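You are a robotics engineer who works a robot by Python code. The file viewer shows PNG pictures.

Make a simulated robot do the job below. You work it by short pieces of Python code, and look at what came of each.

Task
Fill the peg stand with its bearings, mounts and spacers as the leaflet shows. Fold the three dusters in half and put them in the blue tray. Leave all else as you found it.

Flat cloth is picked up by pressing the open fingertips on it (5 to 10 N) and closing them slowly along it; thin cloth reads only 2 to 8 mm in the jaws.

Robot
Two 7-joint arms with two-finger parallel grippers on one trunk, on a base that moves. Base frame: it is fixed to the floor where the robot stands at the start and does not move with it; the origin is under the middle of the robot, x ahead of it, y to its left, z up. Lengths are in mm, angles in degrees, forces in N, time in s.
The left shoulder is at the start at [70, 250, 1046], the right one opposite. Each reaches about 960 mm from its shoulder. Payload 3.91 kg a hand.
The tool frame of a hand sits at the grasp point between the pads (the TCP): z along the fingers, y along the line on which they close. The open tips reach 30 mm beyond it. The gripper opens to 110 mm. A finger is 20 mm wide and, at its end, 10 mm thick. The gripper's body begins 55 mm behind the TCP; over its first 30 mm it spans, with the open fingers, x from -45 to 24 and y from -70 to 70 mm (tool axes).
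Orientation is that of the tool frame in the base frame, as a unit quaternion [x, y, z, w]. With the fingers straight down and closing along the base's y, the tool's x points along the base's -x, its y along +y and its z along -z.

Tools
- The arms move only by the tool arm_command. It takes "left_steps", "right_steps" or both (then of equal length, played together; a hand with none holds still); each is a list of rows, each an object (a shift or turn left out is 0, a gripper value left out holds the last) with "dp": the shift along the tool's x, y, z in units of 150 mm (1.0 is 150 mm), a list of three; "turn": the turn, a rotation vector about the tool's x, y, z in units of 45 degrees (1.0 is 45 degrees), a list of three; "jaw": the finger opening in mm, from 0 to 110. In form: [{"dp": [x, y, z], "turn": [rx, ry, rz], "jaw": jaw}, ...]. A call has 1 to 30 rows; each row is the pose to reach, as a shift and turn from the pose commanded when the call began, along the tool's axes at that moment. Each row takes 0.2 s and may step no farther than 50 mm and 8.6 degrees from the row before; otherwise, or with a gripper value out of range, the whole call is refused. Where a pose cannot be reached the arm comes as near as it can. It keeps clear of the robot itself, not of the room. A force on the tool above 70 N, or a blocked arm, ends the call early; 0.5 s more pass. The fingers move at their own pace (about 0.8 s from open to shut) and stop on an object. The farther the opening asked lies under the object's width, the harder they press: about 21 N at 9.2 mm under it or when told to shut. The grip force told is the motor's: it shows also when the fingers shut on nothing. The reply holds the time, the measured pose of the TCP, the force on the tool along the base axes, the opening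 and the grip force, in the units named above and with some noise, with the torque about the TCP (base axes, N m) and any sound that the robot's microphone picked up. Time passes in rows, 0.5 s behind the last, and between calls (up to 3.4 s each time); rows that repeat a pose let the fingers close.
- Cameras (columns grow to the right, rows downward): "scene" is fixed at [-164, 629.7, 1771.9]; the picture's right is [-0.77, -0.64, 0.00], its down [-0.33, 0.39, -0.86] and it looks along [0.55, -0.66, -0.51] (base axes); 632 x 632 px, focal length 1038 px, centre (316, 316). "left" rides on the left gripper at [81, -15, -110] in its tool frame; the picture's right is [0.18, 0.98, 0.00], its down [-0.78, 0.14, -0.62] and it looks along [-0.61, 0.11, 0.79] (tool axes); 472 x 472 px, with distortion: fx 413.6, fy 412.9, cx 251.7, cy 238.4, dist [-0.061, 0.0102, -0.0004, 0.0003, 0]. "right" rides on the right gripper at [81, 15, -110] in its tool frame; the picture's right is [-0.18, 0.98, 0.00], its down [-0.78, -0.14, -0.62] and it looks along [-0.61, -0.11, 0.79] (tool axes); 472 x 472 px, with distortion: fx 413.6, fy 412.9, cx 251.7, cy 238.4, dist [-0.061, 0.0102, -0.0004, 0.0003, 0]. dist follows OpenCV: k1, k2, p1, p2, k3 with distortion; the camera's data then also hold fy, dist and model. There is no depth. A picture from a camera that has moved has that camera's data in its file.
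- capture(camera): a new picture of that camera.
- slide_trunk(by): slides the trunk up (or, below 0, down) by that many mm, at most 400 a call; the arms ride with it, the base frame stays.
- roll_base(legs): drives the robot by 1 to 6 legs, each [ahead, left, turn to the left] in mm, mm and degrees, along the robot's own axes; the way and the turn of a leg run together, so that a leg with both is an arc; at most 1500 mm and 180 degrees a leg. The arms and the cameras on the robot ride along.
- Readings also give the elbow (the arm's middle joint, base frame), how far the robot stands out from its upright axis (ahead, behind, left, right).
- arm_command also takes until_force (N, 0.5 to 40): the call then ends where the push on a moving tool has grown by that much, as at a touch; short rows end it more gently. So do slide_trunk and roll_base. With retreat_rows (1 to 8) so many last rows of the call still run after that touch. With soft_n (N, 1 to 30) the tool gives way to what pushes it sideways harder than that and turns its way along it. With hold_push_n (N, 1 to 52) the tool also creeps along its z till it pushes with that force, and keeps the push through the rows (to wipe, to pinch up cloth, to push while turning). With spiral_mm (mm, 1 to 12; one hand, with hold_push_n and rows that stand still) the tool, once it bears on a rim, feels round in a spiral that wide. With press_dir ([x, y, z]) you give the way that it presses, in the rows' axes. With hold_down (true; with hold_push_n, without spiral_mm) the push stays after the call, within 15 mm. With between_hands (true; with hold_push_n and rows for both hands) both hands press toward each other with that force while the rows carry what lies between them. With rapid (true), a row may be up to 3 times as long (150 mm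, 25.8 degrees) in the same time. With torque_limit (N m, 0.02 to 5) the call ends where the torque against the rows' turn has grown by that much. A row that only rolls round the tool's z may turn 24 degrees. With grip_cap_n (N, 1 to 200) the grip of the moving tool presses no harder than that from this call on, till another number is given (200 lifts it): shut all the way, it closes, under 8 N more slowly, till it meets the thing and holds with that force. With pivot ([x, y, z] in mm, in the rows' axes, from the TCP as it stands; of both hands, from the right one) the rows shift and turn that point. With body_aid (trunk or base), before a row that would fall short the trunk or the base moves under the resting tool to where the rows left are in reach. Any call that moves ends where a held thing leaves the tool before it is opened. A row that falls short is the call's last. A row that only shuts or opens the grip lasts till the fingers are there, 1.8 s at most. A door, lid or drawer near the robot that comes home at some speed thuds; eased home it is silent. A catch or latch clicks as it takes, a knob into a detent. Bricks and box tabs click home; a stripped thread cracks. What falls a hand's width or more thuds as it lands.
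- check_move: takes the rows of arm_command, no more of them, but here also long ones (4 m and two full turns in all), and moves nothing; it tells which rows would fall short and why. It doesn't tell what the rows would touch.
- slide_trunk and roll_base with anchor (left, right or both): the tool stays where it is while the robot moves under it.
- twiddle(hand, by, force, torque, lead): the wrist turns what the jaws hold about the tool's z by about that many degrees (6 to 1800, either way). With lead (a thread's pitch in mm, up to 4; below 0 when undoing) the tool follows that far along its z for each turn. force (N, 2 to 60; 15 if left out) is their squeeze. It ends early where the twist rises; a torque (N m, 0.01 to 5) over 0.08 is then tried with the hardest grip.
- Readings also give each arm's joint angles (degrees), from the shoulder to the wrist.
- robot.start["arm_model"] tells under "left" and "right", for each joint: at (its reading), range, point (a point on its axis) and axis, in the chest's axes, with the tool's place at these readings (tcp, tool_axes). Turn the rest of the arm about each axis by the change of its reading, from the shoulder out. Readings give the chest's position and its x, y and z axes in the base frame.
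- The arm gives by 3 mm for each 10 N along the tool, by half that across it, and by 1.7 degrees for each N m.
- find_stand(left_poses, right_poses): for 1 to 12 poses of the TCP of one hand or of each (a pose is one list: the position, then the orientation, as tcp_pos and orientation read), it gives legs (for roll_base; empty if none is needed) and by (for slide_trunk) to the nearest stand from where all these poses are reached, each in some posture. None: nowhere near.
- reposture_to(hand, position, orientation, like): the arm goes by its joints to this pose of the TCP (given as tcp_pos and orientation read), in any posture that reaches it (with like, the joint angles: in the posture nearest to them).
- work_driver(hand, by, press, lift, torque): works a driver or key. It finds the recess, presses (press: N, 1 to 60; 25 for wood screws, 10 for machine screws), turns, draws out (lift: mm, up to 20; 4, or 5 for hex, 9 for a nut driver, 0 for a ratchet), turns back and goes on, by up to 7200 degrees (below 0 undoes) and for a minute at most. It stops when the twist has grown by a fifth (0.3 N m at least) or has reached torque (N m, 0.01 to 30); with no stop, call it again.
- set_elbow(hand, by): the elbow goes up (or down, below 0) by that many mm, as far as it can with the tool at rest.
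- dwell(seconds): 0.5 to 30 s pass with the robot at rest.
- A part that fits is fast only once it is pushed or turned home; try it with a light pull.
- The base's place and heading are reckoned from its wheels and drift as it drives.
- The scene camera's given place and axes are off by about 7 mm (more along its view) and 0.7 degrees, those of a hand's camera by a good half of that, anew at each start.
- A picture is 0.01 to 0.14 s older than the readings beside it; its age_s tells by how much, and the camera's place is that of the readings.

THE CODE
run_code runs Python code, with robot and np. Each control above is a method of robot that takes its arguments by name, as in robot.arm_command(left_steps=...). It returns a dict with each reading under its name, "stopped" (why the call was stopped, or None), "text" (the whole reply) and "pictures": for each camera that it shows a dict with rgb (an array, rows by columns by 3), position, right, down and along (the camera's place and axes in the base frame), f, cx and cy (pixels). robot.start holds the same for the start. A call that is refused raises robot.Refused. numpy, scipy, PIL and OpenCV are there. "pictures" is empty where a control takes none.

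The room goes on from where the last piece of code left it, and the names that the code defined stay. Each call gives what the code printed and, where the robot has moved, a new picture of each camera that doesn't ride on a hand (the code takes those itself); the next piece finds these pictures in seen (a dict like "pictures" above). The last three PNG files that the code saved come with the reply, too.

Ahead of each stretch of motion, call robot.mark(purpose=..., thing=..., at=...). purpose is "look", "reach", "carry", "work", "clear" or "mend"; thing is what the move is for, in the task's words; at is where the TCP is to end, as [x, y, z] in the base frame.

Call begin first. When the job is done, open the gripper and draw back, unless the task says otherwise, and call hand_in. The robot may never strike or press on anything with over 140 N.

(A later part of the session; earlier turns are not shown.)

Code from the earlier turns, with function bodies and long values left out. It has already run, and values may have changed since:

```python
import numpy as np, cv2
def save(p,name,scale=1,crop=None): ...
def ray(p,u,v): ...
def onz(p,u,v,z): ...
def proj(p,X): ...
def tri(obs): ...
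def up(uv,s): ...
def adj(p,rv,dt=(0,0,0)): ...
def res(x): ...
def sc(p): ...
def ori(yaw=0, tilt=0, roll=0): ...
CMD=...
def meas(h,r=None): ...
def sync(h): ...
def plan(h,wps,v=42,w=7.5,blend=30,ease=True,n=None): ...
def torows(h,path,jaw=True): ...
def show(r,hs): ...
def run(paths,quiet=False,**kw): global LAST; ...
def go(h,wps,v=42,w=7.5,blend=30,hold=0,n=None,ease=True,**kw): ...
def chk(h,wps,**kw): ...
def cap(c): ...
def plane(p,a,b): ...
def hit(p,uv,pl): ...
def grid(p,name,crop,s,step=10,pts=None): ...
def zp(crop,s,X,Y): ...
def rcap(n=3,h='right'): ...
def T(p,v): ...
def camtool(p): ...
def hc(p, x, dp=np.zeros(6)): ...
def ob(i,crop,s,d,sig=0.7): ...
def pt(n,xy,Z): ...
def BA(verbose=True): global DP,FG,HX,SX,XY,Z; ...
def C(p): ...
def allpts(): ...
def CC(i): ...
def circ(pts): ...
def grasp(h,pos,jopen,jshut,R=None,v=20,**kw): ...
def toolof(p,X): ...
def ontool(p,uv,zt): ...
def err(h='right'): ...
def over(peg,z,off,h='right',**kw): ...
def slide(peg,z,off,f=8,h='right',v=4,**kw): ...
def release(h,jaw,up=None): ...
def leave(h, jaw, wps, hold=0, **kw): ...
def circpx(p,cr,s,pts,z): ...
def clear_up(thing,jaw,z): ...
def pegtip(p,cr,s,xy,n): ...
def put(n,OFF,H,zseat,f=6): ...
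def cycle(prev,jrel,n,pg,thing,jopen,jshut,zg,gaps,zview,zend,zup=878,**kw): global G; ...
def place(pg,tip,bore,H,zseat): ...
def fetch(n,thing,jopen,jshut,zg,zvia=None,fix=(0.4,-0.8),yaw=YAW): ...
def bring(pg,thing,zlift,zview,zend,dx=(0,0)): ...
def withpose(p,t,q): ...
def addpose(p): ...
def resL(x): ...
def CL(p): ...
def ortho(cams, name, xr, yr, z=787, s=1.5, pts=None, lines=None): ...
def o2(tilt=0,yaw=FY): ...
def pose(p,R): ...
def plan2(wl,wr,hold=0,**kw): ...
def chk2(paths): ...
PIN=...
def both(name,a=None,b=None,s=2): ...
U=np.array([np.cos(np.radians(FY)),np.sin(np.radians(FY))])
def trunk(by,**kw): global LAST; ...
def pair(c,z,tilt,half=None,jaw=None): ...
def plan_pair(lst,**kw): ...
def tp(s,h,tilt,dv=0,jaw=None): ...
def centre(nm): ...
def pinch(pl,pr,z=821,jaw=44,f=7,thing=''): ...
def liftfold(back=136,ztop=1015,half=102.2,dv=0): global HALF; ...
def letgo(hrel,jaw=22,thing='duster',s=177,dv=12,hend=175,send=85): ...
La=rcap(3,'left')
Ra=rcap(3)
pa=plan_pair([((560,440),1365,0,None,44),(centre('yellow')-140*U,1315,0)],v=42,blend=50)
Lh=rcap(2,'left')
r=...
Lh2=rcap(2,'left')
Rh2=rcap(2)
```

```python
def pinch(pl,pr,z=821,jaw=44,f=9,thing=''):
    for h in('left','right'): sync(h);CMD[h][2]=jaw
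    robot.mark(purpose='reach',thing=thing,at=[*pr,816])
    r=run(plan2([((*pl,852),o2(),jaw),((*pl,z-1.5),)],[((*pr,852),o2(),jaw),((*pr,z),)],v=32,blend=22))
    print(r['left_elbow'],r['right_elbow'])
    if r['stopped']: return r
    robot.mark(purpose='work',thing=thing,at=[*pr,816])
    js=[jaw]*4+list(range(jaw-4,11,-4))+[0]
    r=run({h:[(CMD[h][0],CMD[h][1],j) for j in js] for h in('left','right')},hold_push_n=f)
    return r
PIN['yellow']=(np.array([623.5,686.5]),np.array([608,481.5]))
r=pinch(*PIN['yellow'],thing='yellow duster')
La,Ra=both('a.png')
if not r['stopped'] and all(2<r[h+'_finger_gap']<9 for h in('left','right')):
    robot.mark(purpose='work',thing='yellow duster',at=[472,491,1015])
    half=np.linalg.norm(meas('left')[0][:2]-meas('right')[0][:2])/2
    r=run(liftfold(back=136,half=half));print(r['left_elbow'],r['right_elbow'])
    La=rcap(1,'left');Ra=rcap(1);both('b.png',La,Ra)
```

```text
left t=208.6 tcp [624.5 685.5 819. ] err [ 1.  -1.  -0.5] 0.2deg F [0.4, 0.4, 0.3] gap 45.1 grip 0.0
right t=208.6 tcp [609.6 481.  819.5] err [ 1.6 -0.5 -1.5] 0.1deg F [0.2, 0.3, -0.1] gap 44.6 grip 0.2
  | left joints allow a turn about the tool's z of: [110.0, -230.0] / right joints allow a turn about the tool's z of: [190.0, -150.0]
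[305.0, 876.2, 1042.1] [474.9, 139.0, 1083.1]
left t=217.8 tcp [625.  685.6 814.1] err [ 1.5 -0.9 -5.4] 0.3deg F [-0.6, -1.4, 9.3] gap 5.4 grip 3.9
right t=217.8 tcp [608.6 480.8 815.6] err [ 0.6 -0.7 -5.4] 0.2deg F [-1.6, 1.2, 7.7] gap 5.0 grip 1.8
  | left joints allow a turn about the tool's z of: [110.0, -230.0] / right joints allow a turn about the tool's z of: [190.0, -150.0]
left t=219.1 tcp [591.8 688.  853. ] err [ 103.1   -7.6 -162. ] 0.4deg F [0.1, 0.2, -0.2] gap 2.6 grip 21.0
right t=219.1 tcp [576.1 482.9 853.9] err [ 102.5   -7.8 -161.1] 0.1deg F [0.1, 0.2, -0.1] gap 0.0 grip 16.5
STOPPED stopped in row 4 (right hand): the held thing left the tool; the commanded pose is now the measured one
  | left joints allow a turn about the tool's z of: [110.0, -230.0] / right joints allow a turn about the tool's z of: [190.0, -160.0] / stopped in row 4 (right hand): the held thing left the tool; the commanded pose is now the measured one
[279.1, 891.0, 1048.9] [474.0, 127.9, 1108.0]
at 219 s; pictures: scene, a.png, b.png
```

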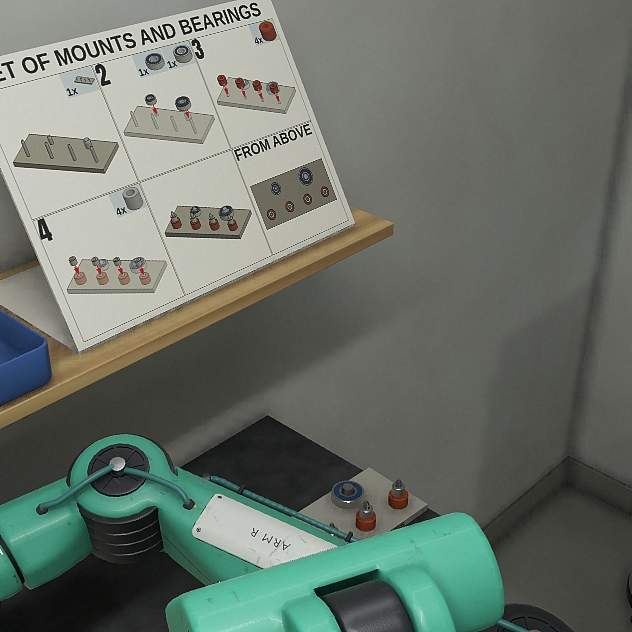

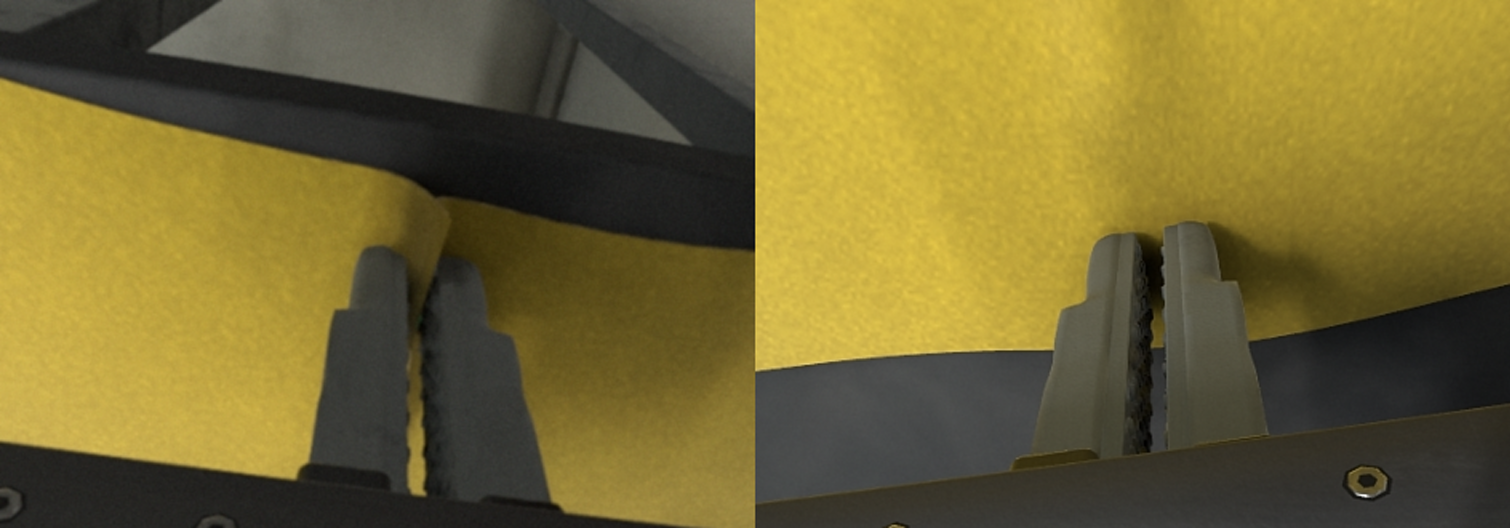

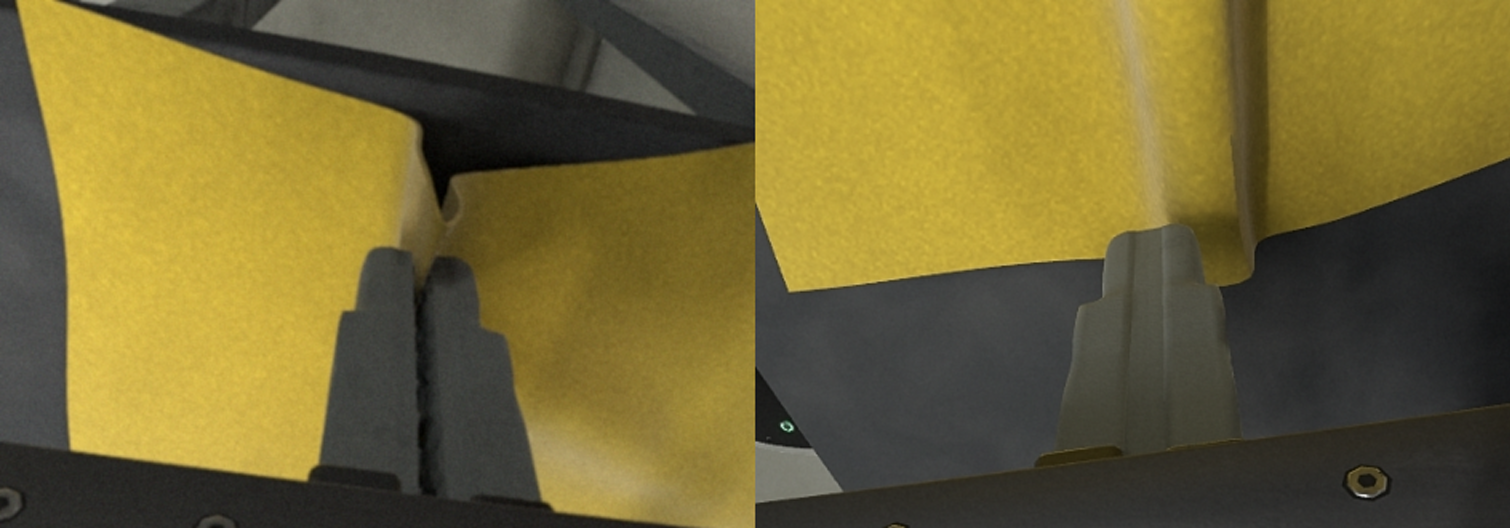

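```python
La=rcap(3,'left');Ra=rcap(3)
o=ortho([C(Ra)],'a.png',(440,720),(400,560),z=787,s=4)
grid(Ra,'b.png',(180,0,400,220),5,10)
o=ortho([CL(La)],'c.png',(440,760),(540,780),z=787,s=3)
for uv in[(21,182),(215,162),(314,149),(470,98)]: print(onz(C(Ra),*uv,787))
print(C(Ra)['position'])
```

```text
[455.  483.7 787. ]
[553.3 469.2 787. ]
[600.5 464.1 787. ]
[671.6 471.9 787. ]
[593.7 557.3 964.6]
at 219 s; pictures: a.png, b.png, c.png
```

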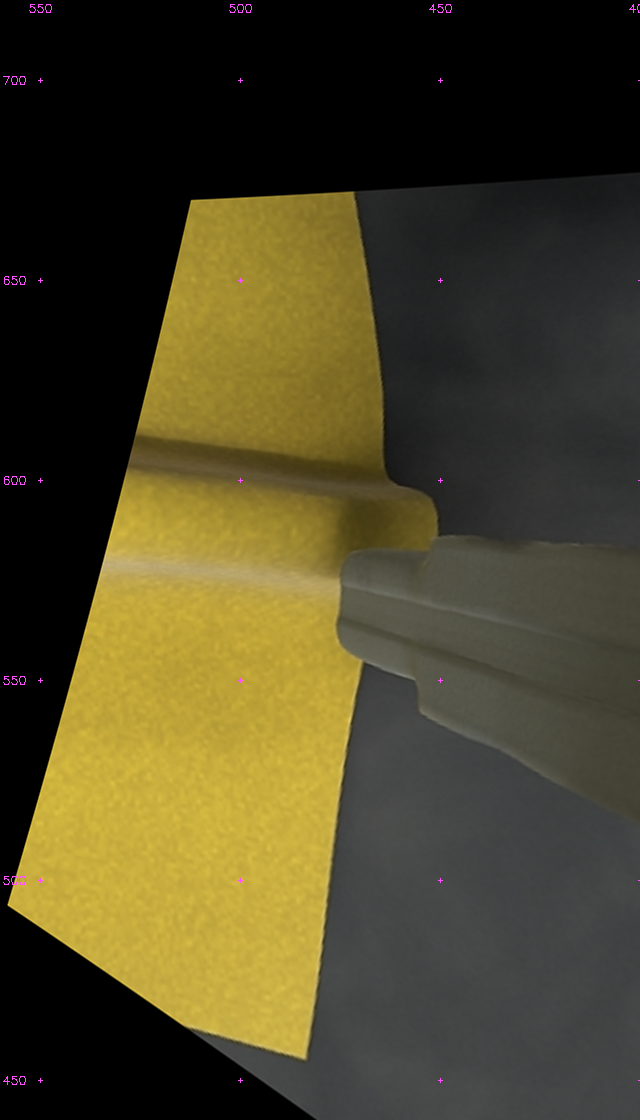

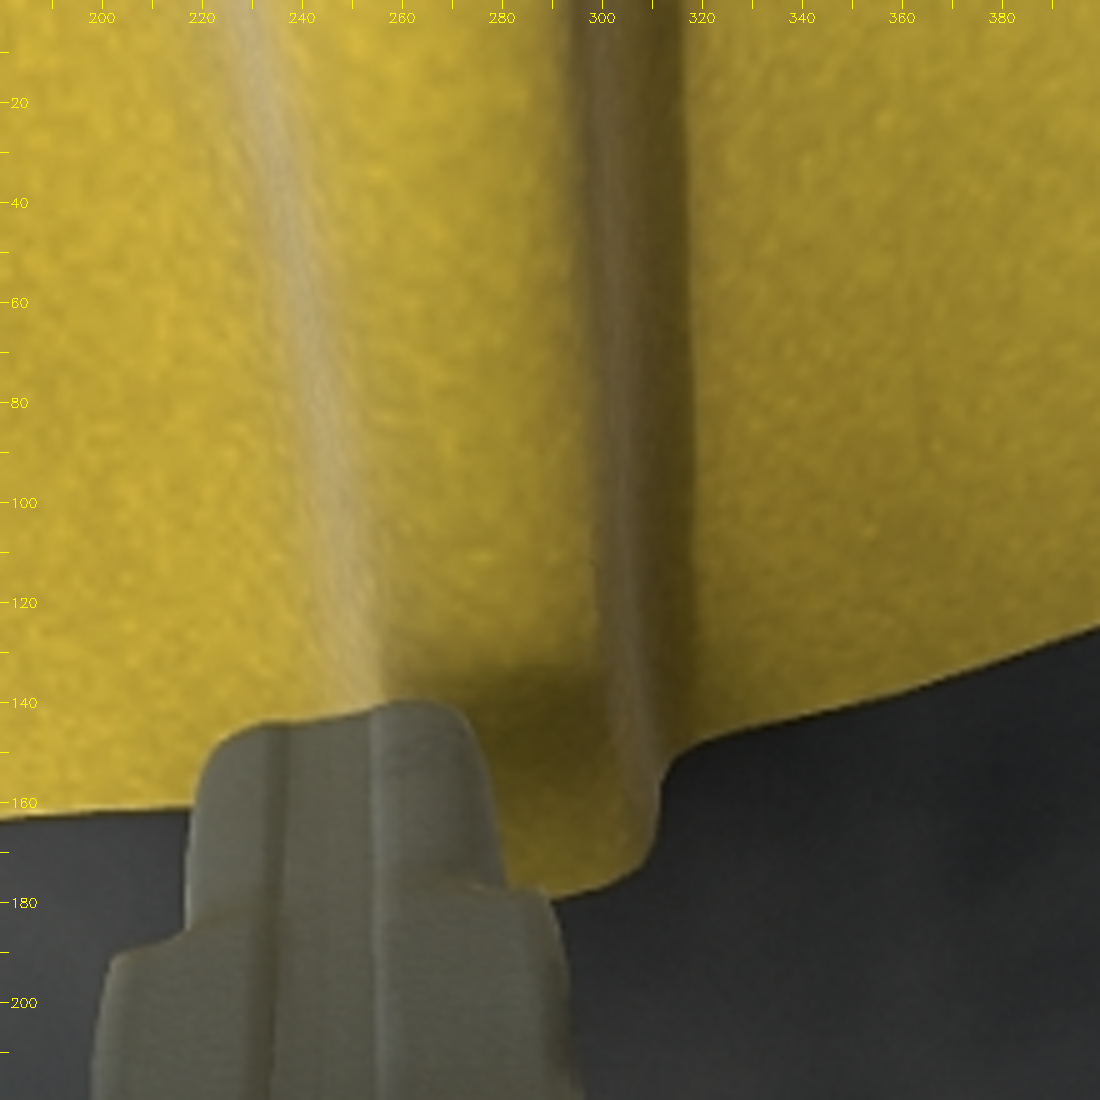

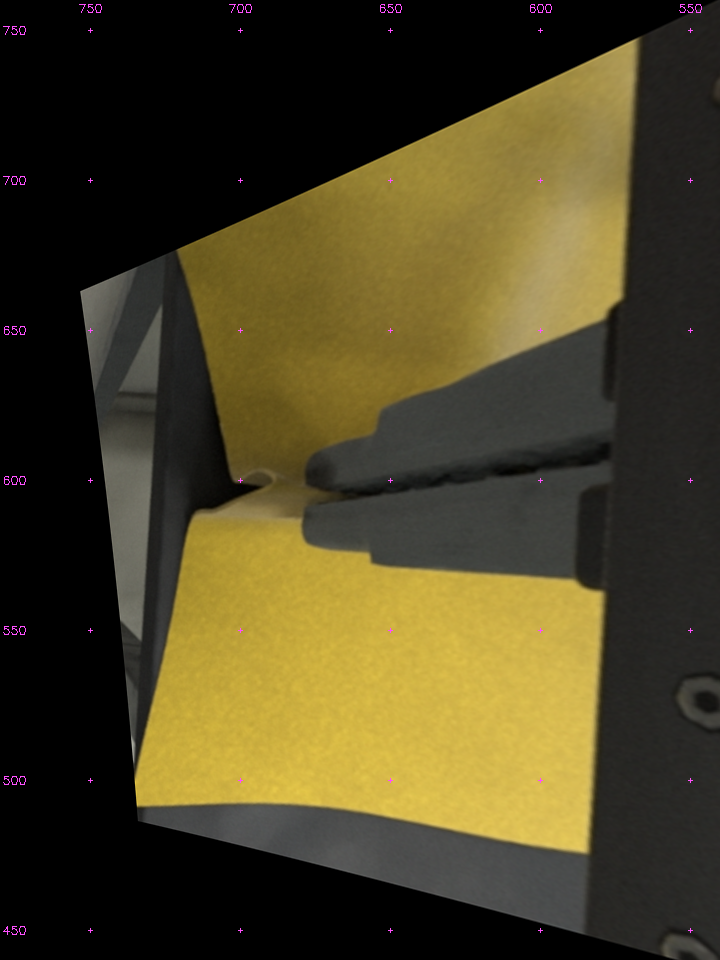

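```python
robot.mark(purpose='mend',thing='yellow duster',at=[590,490,818])
sync('right');CMD['right'][2]=0
R2=o2()
path=[(np.array([583,487,855.]),R2,25),(np.array([590,490.5,854.]),R2,48),(np.array([590,490.5,850.]),R2,48),(np.array([590,490.5,836.]),R2,48),(np.array([590,490.5,824.]),R2,48),(np.array([590,490.5,818.5]),R2,48)]
r=run({'right':path})
Ra1=rcap(1)
r=run({'right':[(CMD['right'][0],R2,j) for j in(36,24,12,0,0)]})
Ra=rcap(1);both('a.png',Ra1,Ra)
```

```text
right t=221.1 tcp [589.5 491.  818.7] err [-0.5  0.5  0.2] 0.4deg F [0.1, 0.2, 0.0] gap 48.3 grip 0.0
  | right joints allow a turn about the tool's z of: [190.0, -160.0]
right t=232.8 tcp [589.3 491.3 818.7] err [-0.7  0.8  0.2] 0.3deg F [0.3, 0.7, -0.1] gap 10.2 grip 21.0
  | right joints allow a turn about the tool's z of: [190.0, -160.0]
at 233 s; pictures: scene, a.png
```

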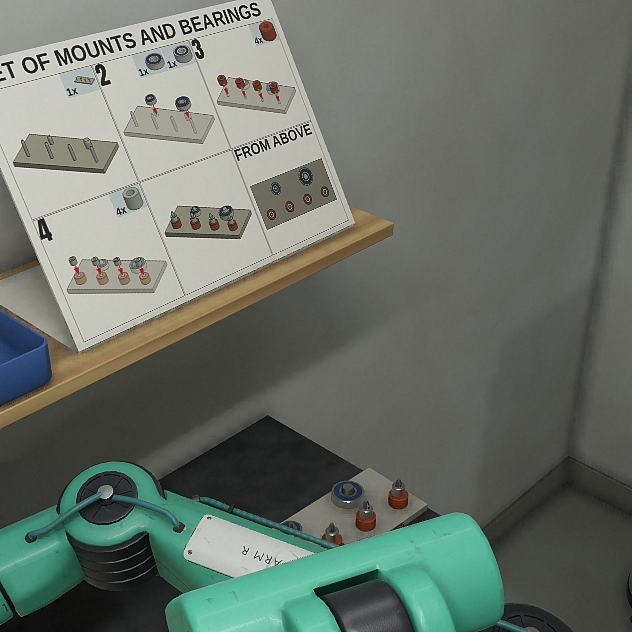

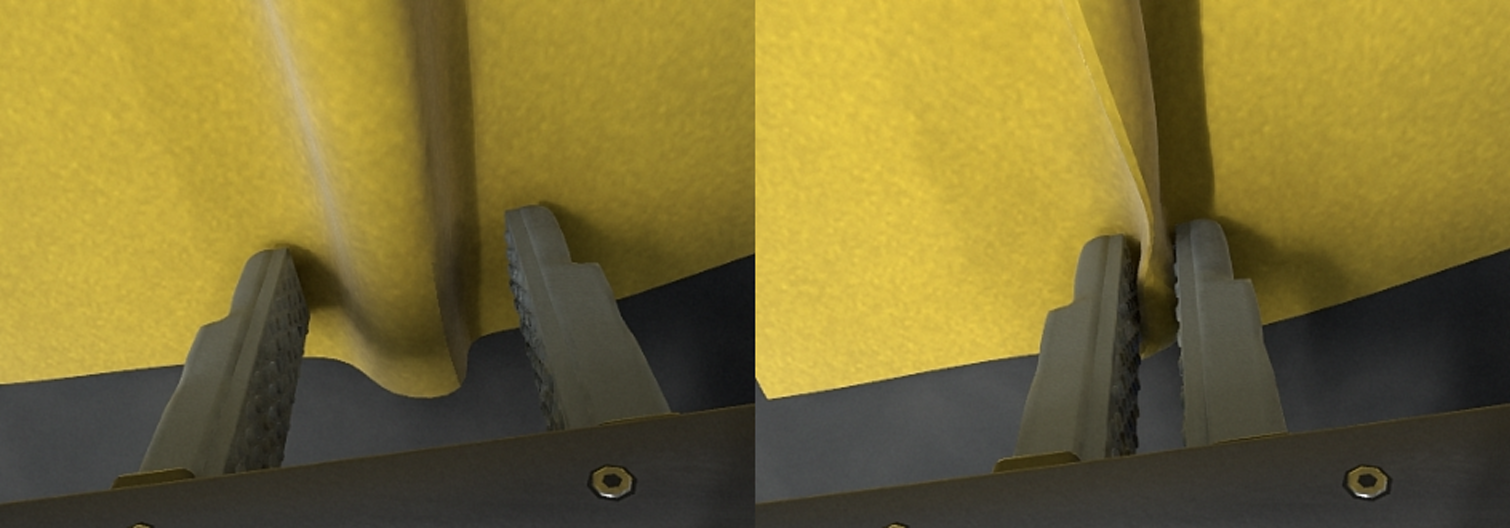

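```python
robot.mark(purpose='work',thing='yellow duster',at=[475,497,1015])
for h in('left','right'): sync(h);CMD[h][2]=0
HALF=100.3
pa=plan_pair([((582,590),860,0),((508,595),912,0),((482,597),968,0),((482,597),1015,0)],v=26,blend=25)
# keep the two hands in step
a=plan('left',[(w[0],w[1],0) for w in [pair((582,590),862,0)[0]]],n=3);b=plan('right',[pair((582,590),862,0)[1]],n=3)
old={h:list(CMD[h]) for h in CMD};CMD['left']=list(a[-1]);CMD['right']=list(b[-1])
pb=plan_pair([((508,595),914,0),((482,597),968,0),((482,597),1015,0)],v=26,blend=25,ease=False);CMD.update(old)
pa={'left':a+pb['left'],'right':b+pb['right']}
r=run(pa);print(r['left_elbow'],r['right_elbow'])
La=rcap(1,'left');Ra=rcap(1);both('b.png',La,Ra)
```

```text
left t=235.5 tcp [ 489.4  697.  1015.5] err [ 0.1 -0.   0.5] 0.3deg F [0.4, -1.4, 0.0] gap 2.6 grip 21.4
right t=235.5 tcp [ 474.4  496.6 1015.2] err [-0.3 -0.4  0.2] 0.2deg F [0.3, 1.6, -0.4] gap 10.1 grip 20.6
  | left joints allow a turn about the tool's z of: [120.0, -220.0] / right joints allow a turn about the tool's z of: [180.0, -180.0]
[216.1, 916.0, 1084.0] [446.9, 124.0, 1202.1]
at 236 s; pictures: scene, b.png
```

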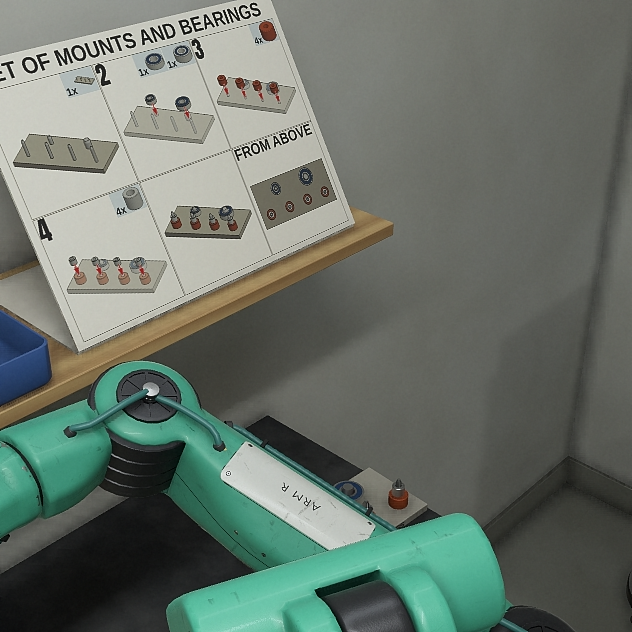

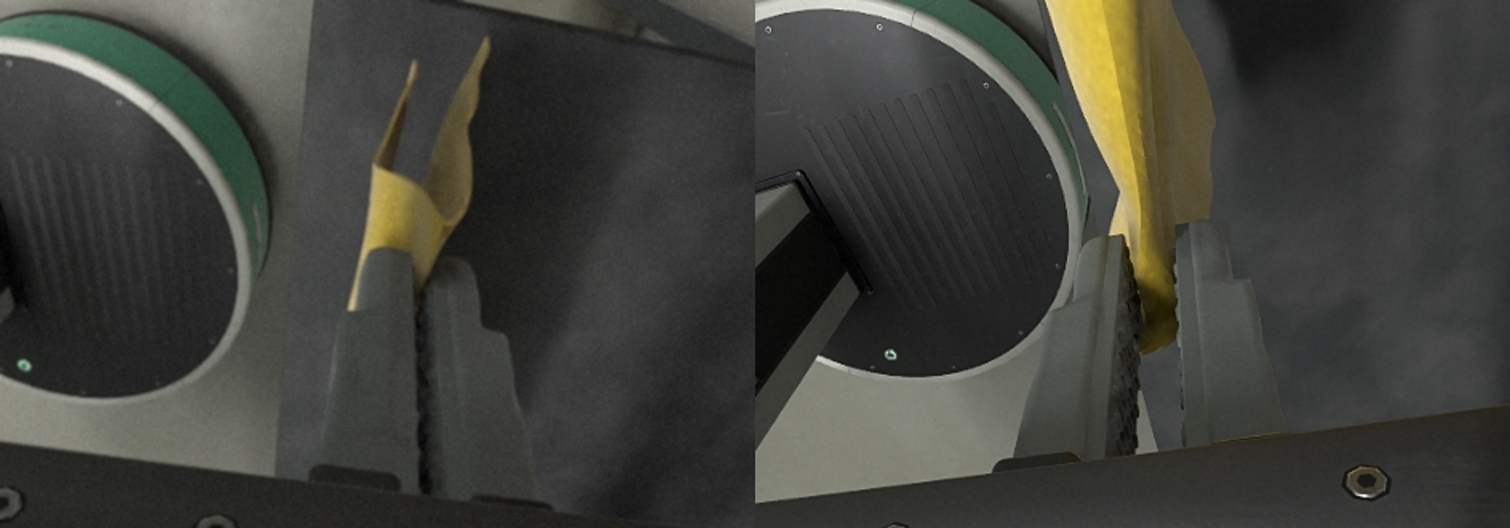

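```python
for uv in [(259,38),(304,22)]:
    o_,d_=ray(CL(La),*uv);o_=toolof(La,o_);d_=La['R'].inv().apply(d_);print([o_+d_*(x-o_[0])/d_[0] for x in(22,27,32)])
robot.mark(purpose='carry',thing='yellow duster',at=[733,181,1268])
r=trunk(400)
HALF=99.8
for h in('left','right'): sync(h);CMD[h][2]=0
pa=plan_pair([tp(-75,175,4,12),tp(-38,175,7)],v=30,blend=40);chk2(pa)
r=run(pa)
La=rcap(1,'left');Ra=rcap(1);both('a.png',La,Ra)
o=ortho([CL(La),C(Ra)],'b.png',(480,800),(50,520),z=1235,s=1.5)
```

```text
[array([ 22. ,  -2.8, 161.5]), array([ 27. ,  -4. , 137.4]), array([ 32. ,  -5.2, 113.4])]
[array([ 22. ,  33.9, 247.9]), array([ 27. ,  29.4, 216.1]), array([ 32. ,  24.9, 184.3])]
left t=241.3 tcp [ 489.9  697.7 1415.2] err [0.6 0.7 0.2] 0.3deg F [0.2, -1.1, 0.3] gap 2.6 grip 21.3
right t=241.3 tcp [ 474.7  497.8 1414.4] err [ 0.   0.8 -0.6] 0.1deg F [0.1, 1.5, -0.7] gap 10.1 grip 20.8
  trunk [-879.0, 61.0] elbows [216.0, 915.9, 1483.9] [445.0, 124.1, 1604.1]
12 rows: every row is in reach
left t=245.0 tcp [ 542.2  394.7 1417.3] err [-0.6 -1.4 -1.5] 0.3deg F [0.0, -1.0, 0.4] gap 2.6 grip 20.7
right t=245.0 tcp [ 527.9  195.1 1417.9] err [-0.2 -1.9 -0.9] 0.3deg F [0.0, 1.4, -0.5] gap 10.1 grip 20.2
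  | left joints allow a turn about the tool's z of: [150.0, -190.0] / right joints allow a turn about the tool's z of: [210.0, -160.0]
at 245 s; pictures: scene, a.png, b.png
```

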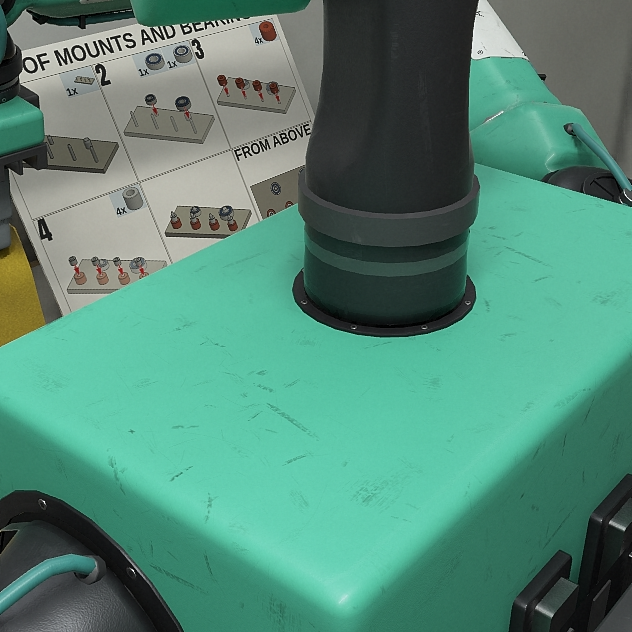

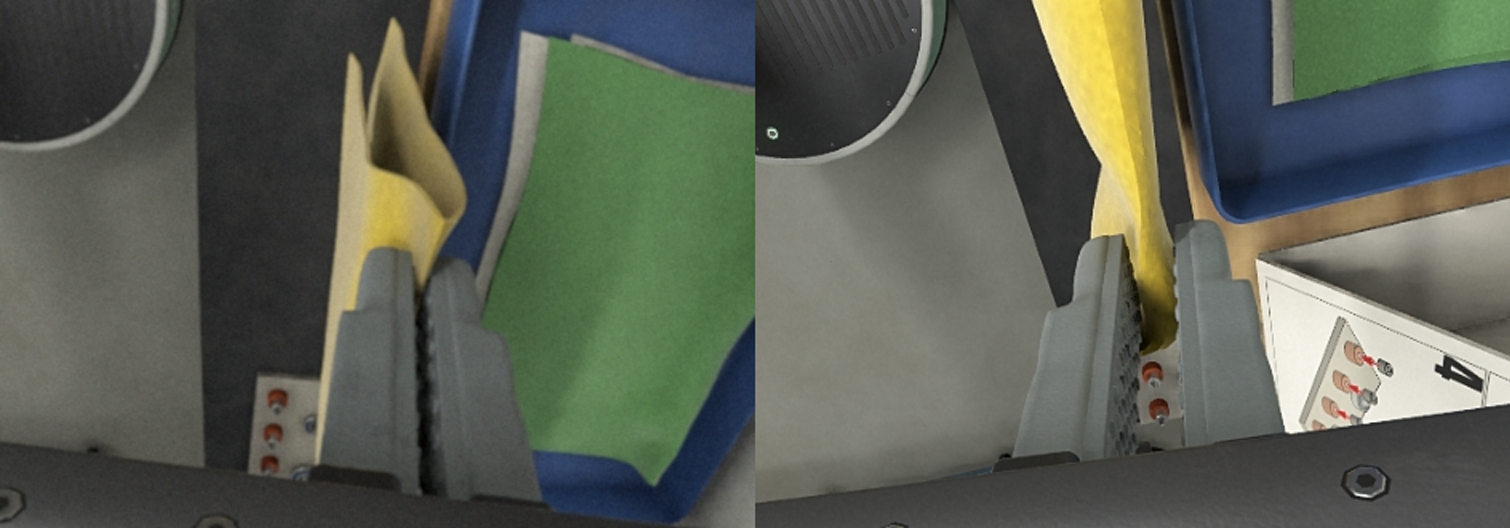

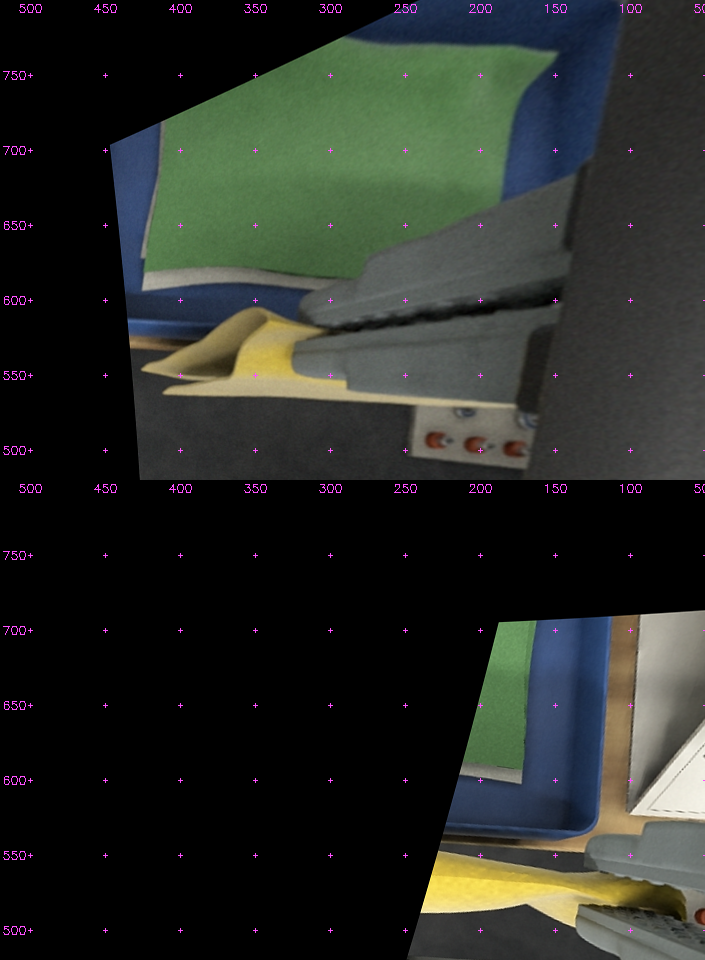

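```python
pa=plan_pair([tp(12,164,10,1),tp(32,136,13,1),tp(80,94,18,1),tp(133,53,22,1),tp(175,27,24,1)],v=20,blend=14);chk2(pa)
r=run(pa);print(r['left_elbow'],r['right_elbow'])
La=rcap(1,'left');Ra=rcap(1)
both('a.png',La,Ra)
```

```text
15 rows: every row is in reach
left t=251.0 tcp [ 746.7  380.1 1268.2] err [-0.  -2.  -0.2] 0.3deg F [0.5, -1.8, 0.5] gap 2.6 grip 21.1
right t=251.0 tcp [ 731.4  180.8 1266.9] err [-0.7 -2.2 -1.5] 0.3deg F [0.0, 1.6, -0.4] gap 9.9 grip 20.2
  | left joints allow a turn about the tool's z of: [140.0, -260.0] / right joints allow a turn about the tool's z of: [200.0, -150.0]
[457.2, 693.9, 1466.1] [450.9, -121.1, 1506.1]
at 251 s; pictures: scene, a.png
```

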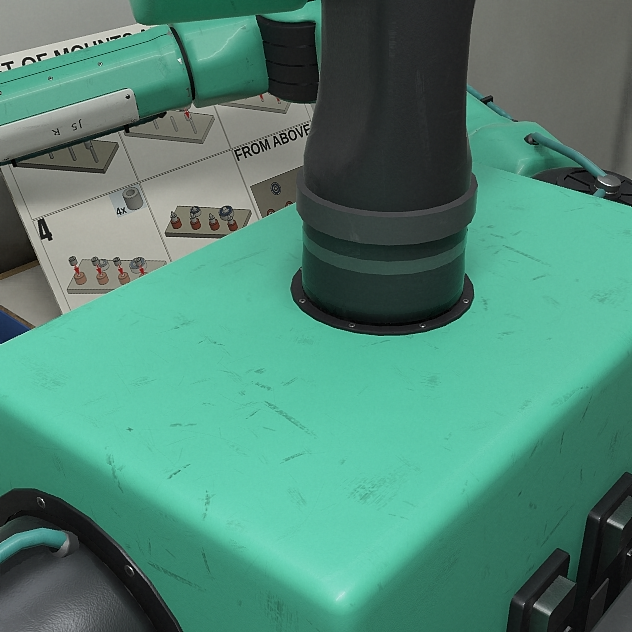

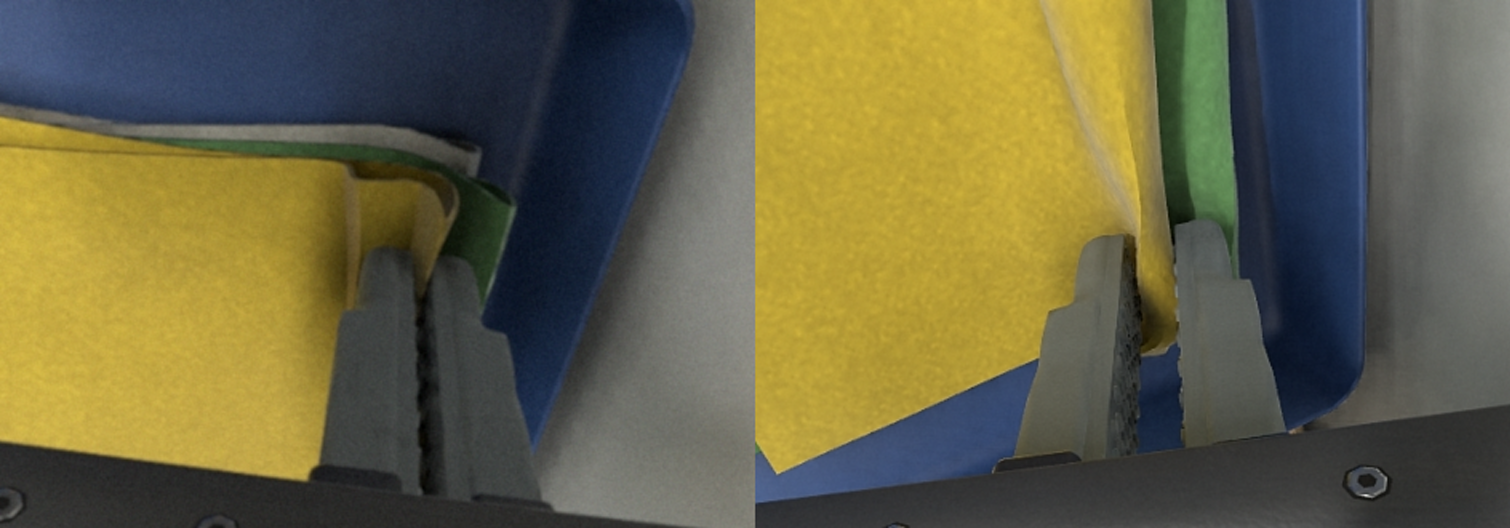

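```python
r=letgo(27,jaw=26,thing='yellow duster',s=175,dv=18)
La=rcap(3,'left');Ra=rcap(3)
both('a.png',La,Ra)
o=ortho([CL(La),C(Ra)],'b.png',(560,840),(80,480),z=1224,s=2)
```

```text
left t=254.5 tcp [ 666.3  402.7 1419.1] err [-2.5 -2.2  0.1] 0.5deg F [0.0, 0.3, -0.2] gap 44.8 grip 0.0
right t=254.5 tcp [ 653.2  203.4 1418.2] err [-1.  -2.4 -0.8] 0.3deg F [0.1, 0.2, -0.2] gap 45.1 grip 0.0
  | left joints allow a turn about the tool's z of: [130.0, -210.0] / right joints allow a turn about the tool's z of: [220.0, -140.0]
at 254 s; pictures: scene, a.png, b.png
```

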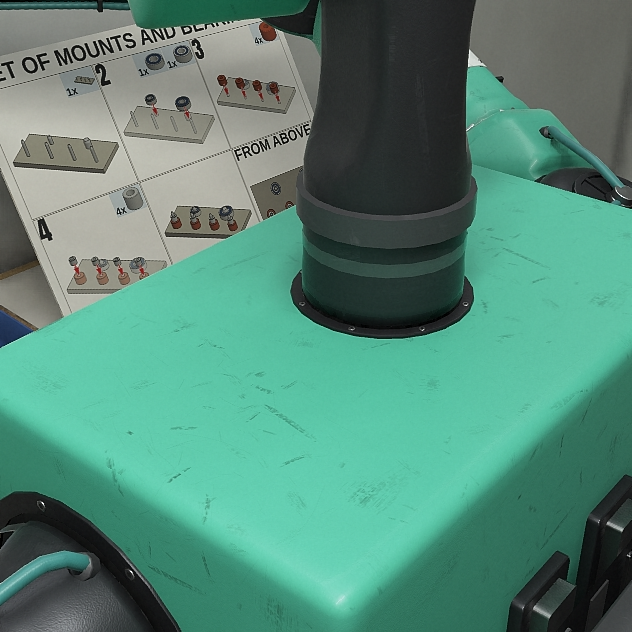

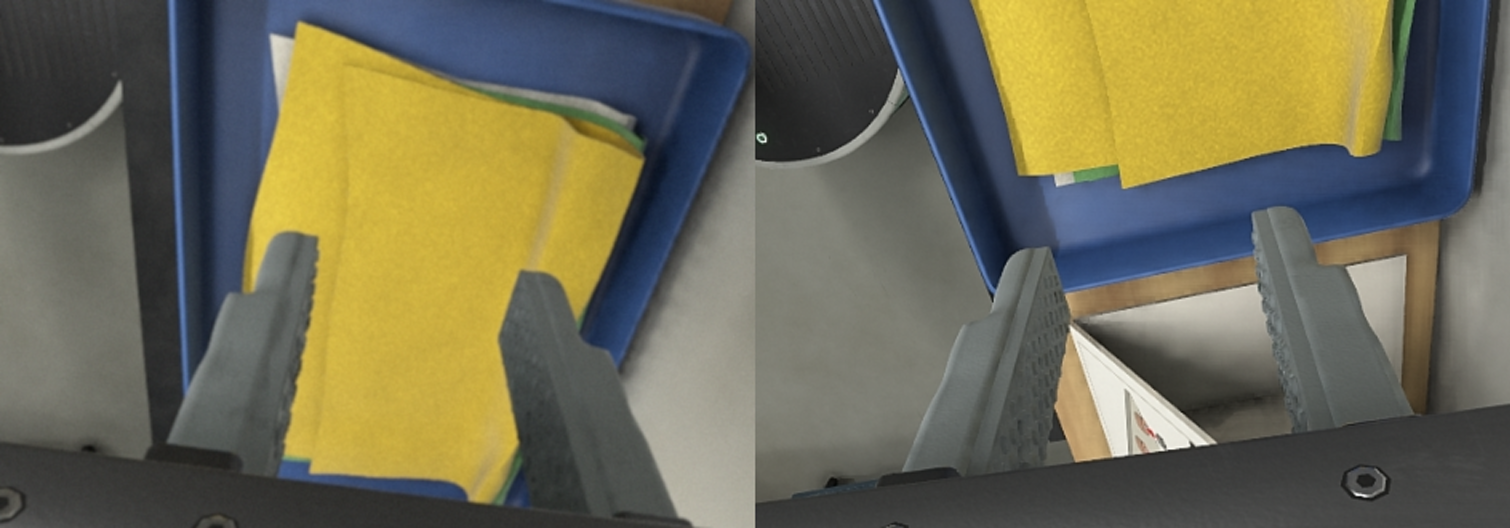

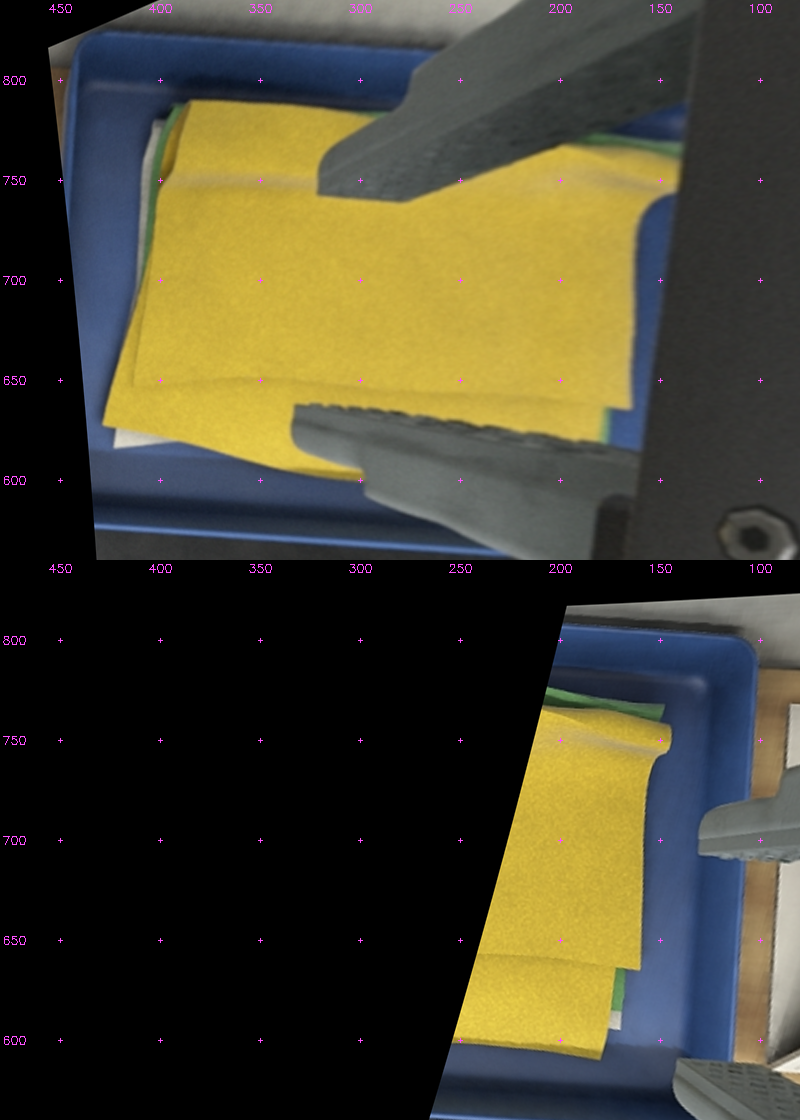

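```python
grid(La,'a.png',(140,0,430,160),5,10);grid(Ra,'c.png',(140,20,430,140),5,10)
print('top R',tri([(CL(La),194,295),(C(Ra),230,117)]))
print('top L',onz(CL(La),215,41,1223),'bot L',onz(CL(La),187,13,1220),'bot R',onz(C(Ra),165,109,1218))
Ly,Ry=La,Ra
```

```text
top R (array([ 635.7,  157.7, 1216.7]), [0.6, 0.6])
top L [ 647.4  412.9 1223. ] bot L [ 628.1  428.3 1220. ] bot R [ 589.4  178.2 1218. ]
at 254 s; pictures: a.png, c.png
```

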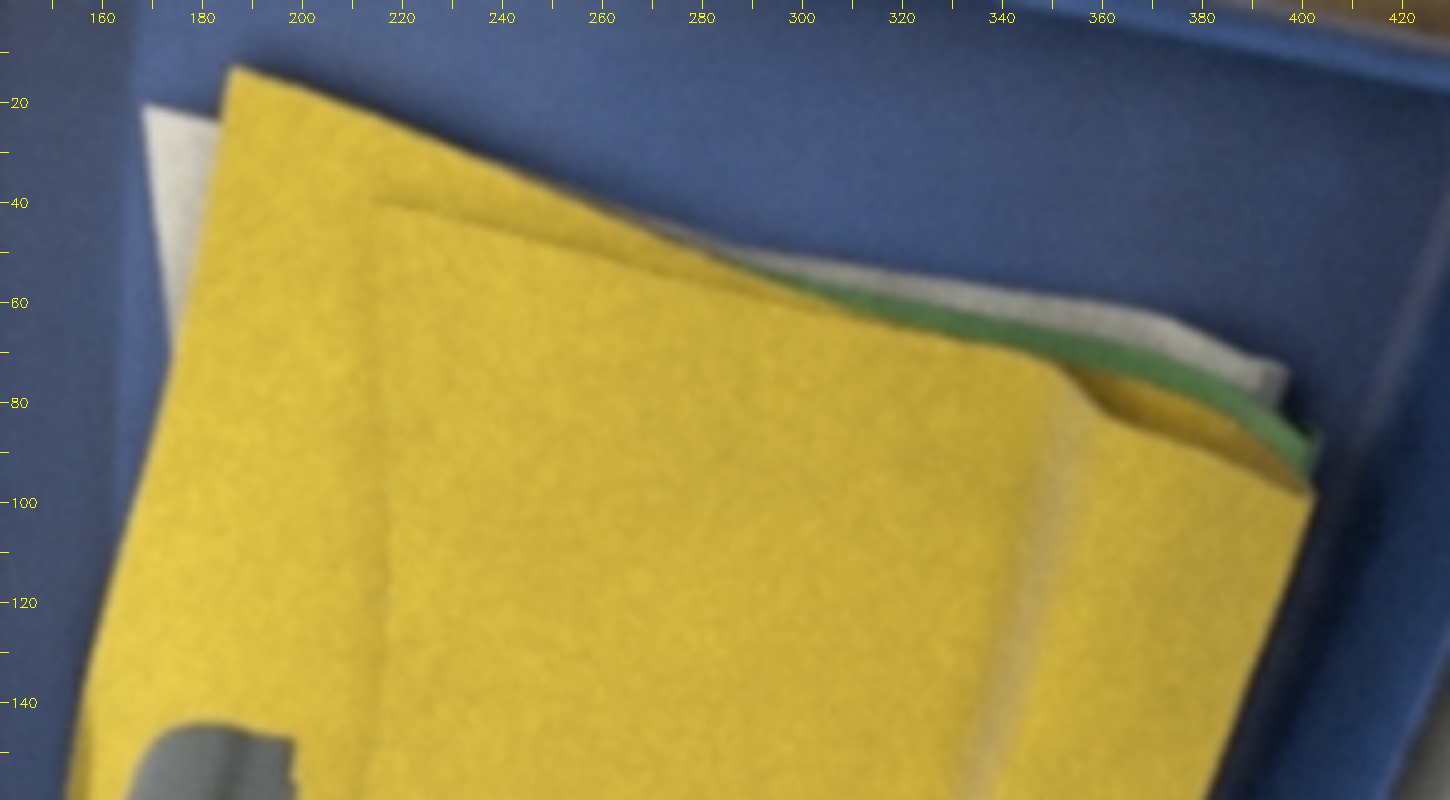

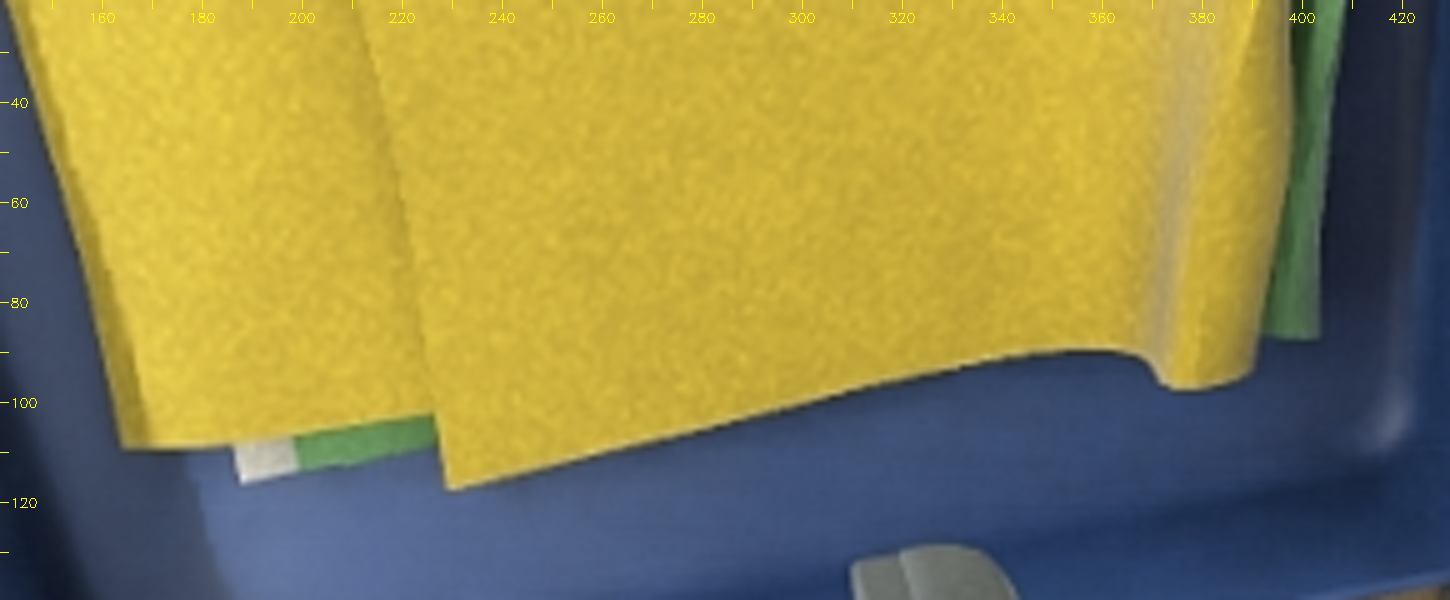

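```python
robot.mark(purpose='mend',thing='yellow duster',at=[617,207,1250])
for h in('left','right'): sync(h);CMD[h][2]=44
PL=np.array([671,388.]);PR=np.array([660,190.]);DL=np.array([-22,13.]);DR=np.array([-43,17.5])
r=run(plan2([((*PL,1290),o2(),6),((*PL,1262),)],[((*PR,1290),o2(),6),((*PR,1262),)],v=32,blend=15))
def drag(a,b,n,still=0,f=1.5):
    pa={}
    for h,D in(('left',DL),('right',DR)):
        p=CMD[h][0].copy();pa[h]=[(p,CMD[h][1],6)]*still+[(p+np.r_[D*(b-a)*(i+1)/n,0],CMD[h][1],6) for i in range(n)]
    return run(pa,hold_push_n=f)
r=drag(0,0.28,5,still=5)
La=rcap(2,'left');Ra=rcap(2)
both('a.png',La,Ra)
o=ortho([CL(La),C(Ra)],'b.png',(560,800),(110,460),z=1220,s=2.4)
```

```text
left t=256.2 tcp [ 671.5  387.3 1262. ] err [ 0.5 -0.7  0. ] 0.3deg F [0.2, 0.4, 0.3] gap 5.8 grip 0.1
right t=256.2 tcp [ 659.6  189.6 1261.9] err [-0.4 -0.4 -0.1] 0.0deg F [0.0, 0.0, -0.2] gap 5.9 grip 0.1
  | left joints allow a turn about the tool's z of: [130.0, -210.0] / right joints allow a turn about the tool's z of: [200.0, -140.0]
left t=258.6 tcp [ 665.5  391.9 1257. ] err [ 0.7  0.3 -5. ] 0.3deg F [-0.3, 0.2, -0.3] gap 5.8 grip 0.0
right t=258.6 tcp [ 647.2  194.7 1255. ] err [-0.8 -0.2 -7. ] 0.2deg F [0.0, 0.1, 0.1] gap 5.9 grip 0.1
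  | left joints allow a turn about the tool's z of: [130.0, -210.0] / right joints allow a turn about the tool's z of: [200.0, -140.0]
at 259 s; pictures: scene, a.png, b.png
```

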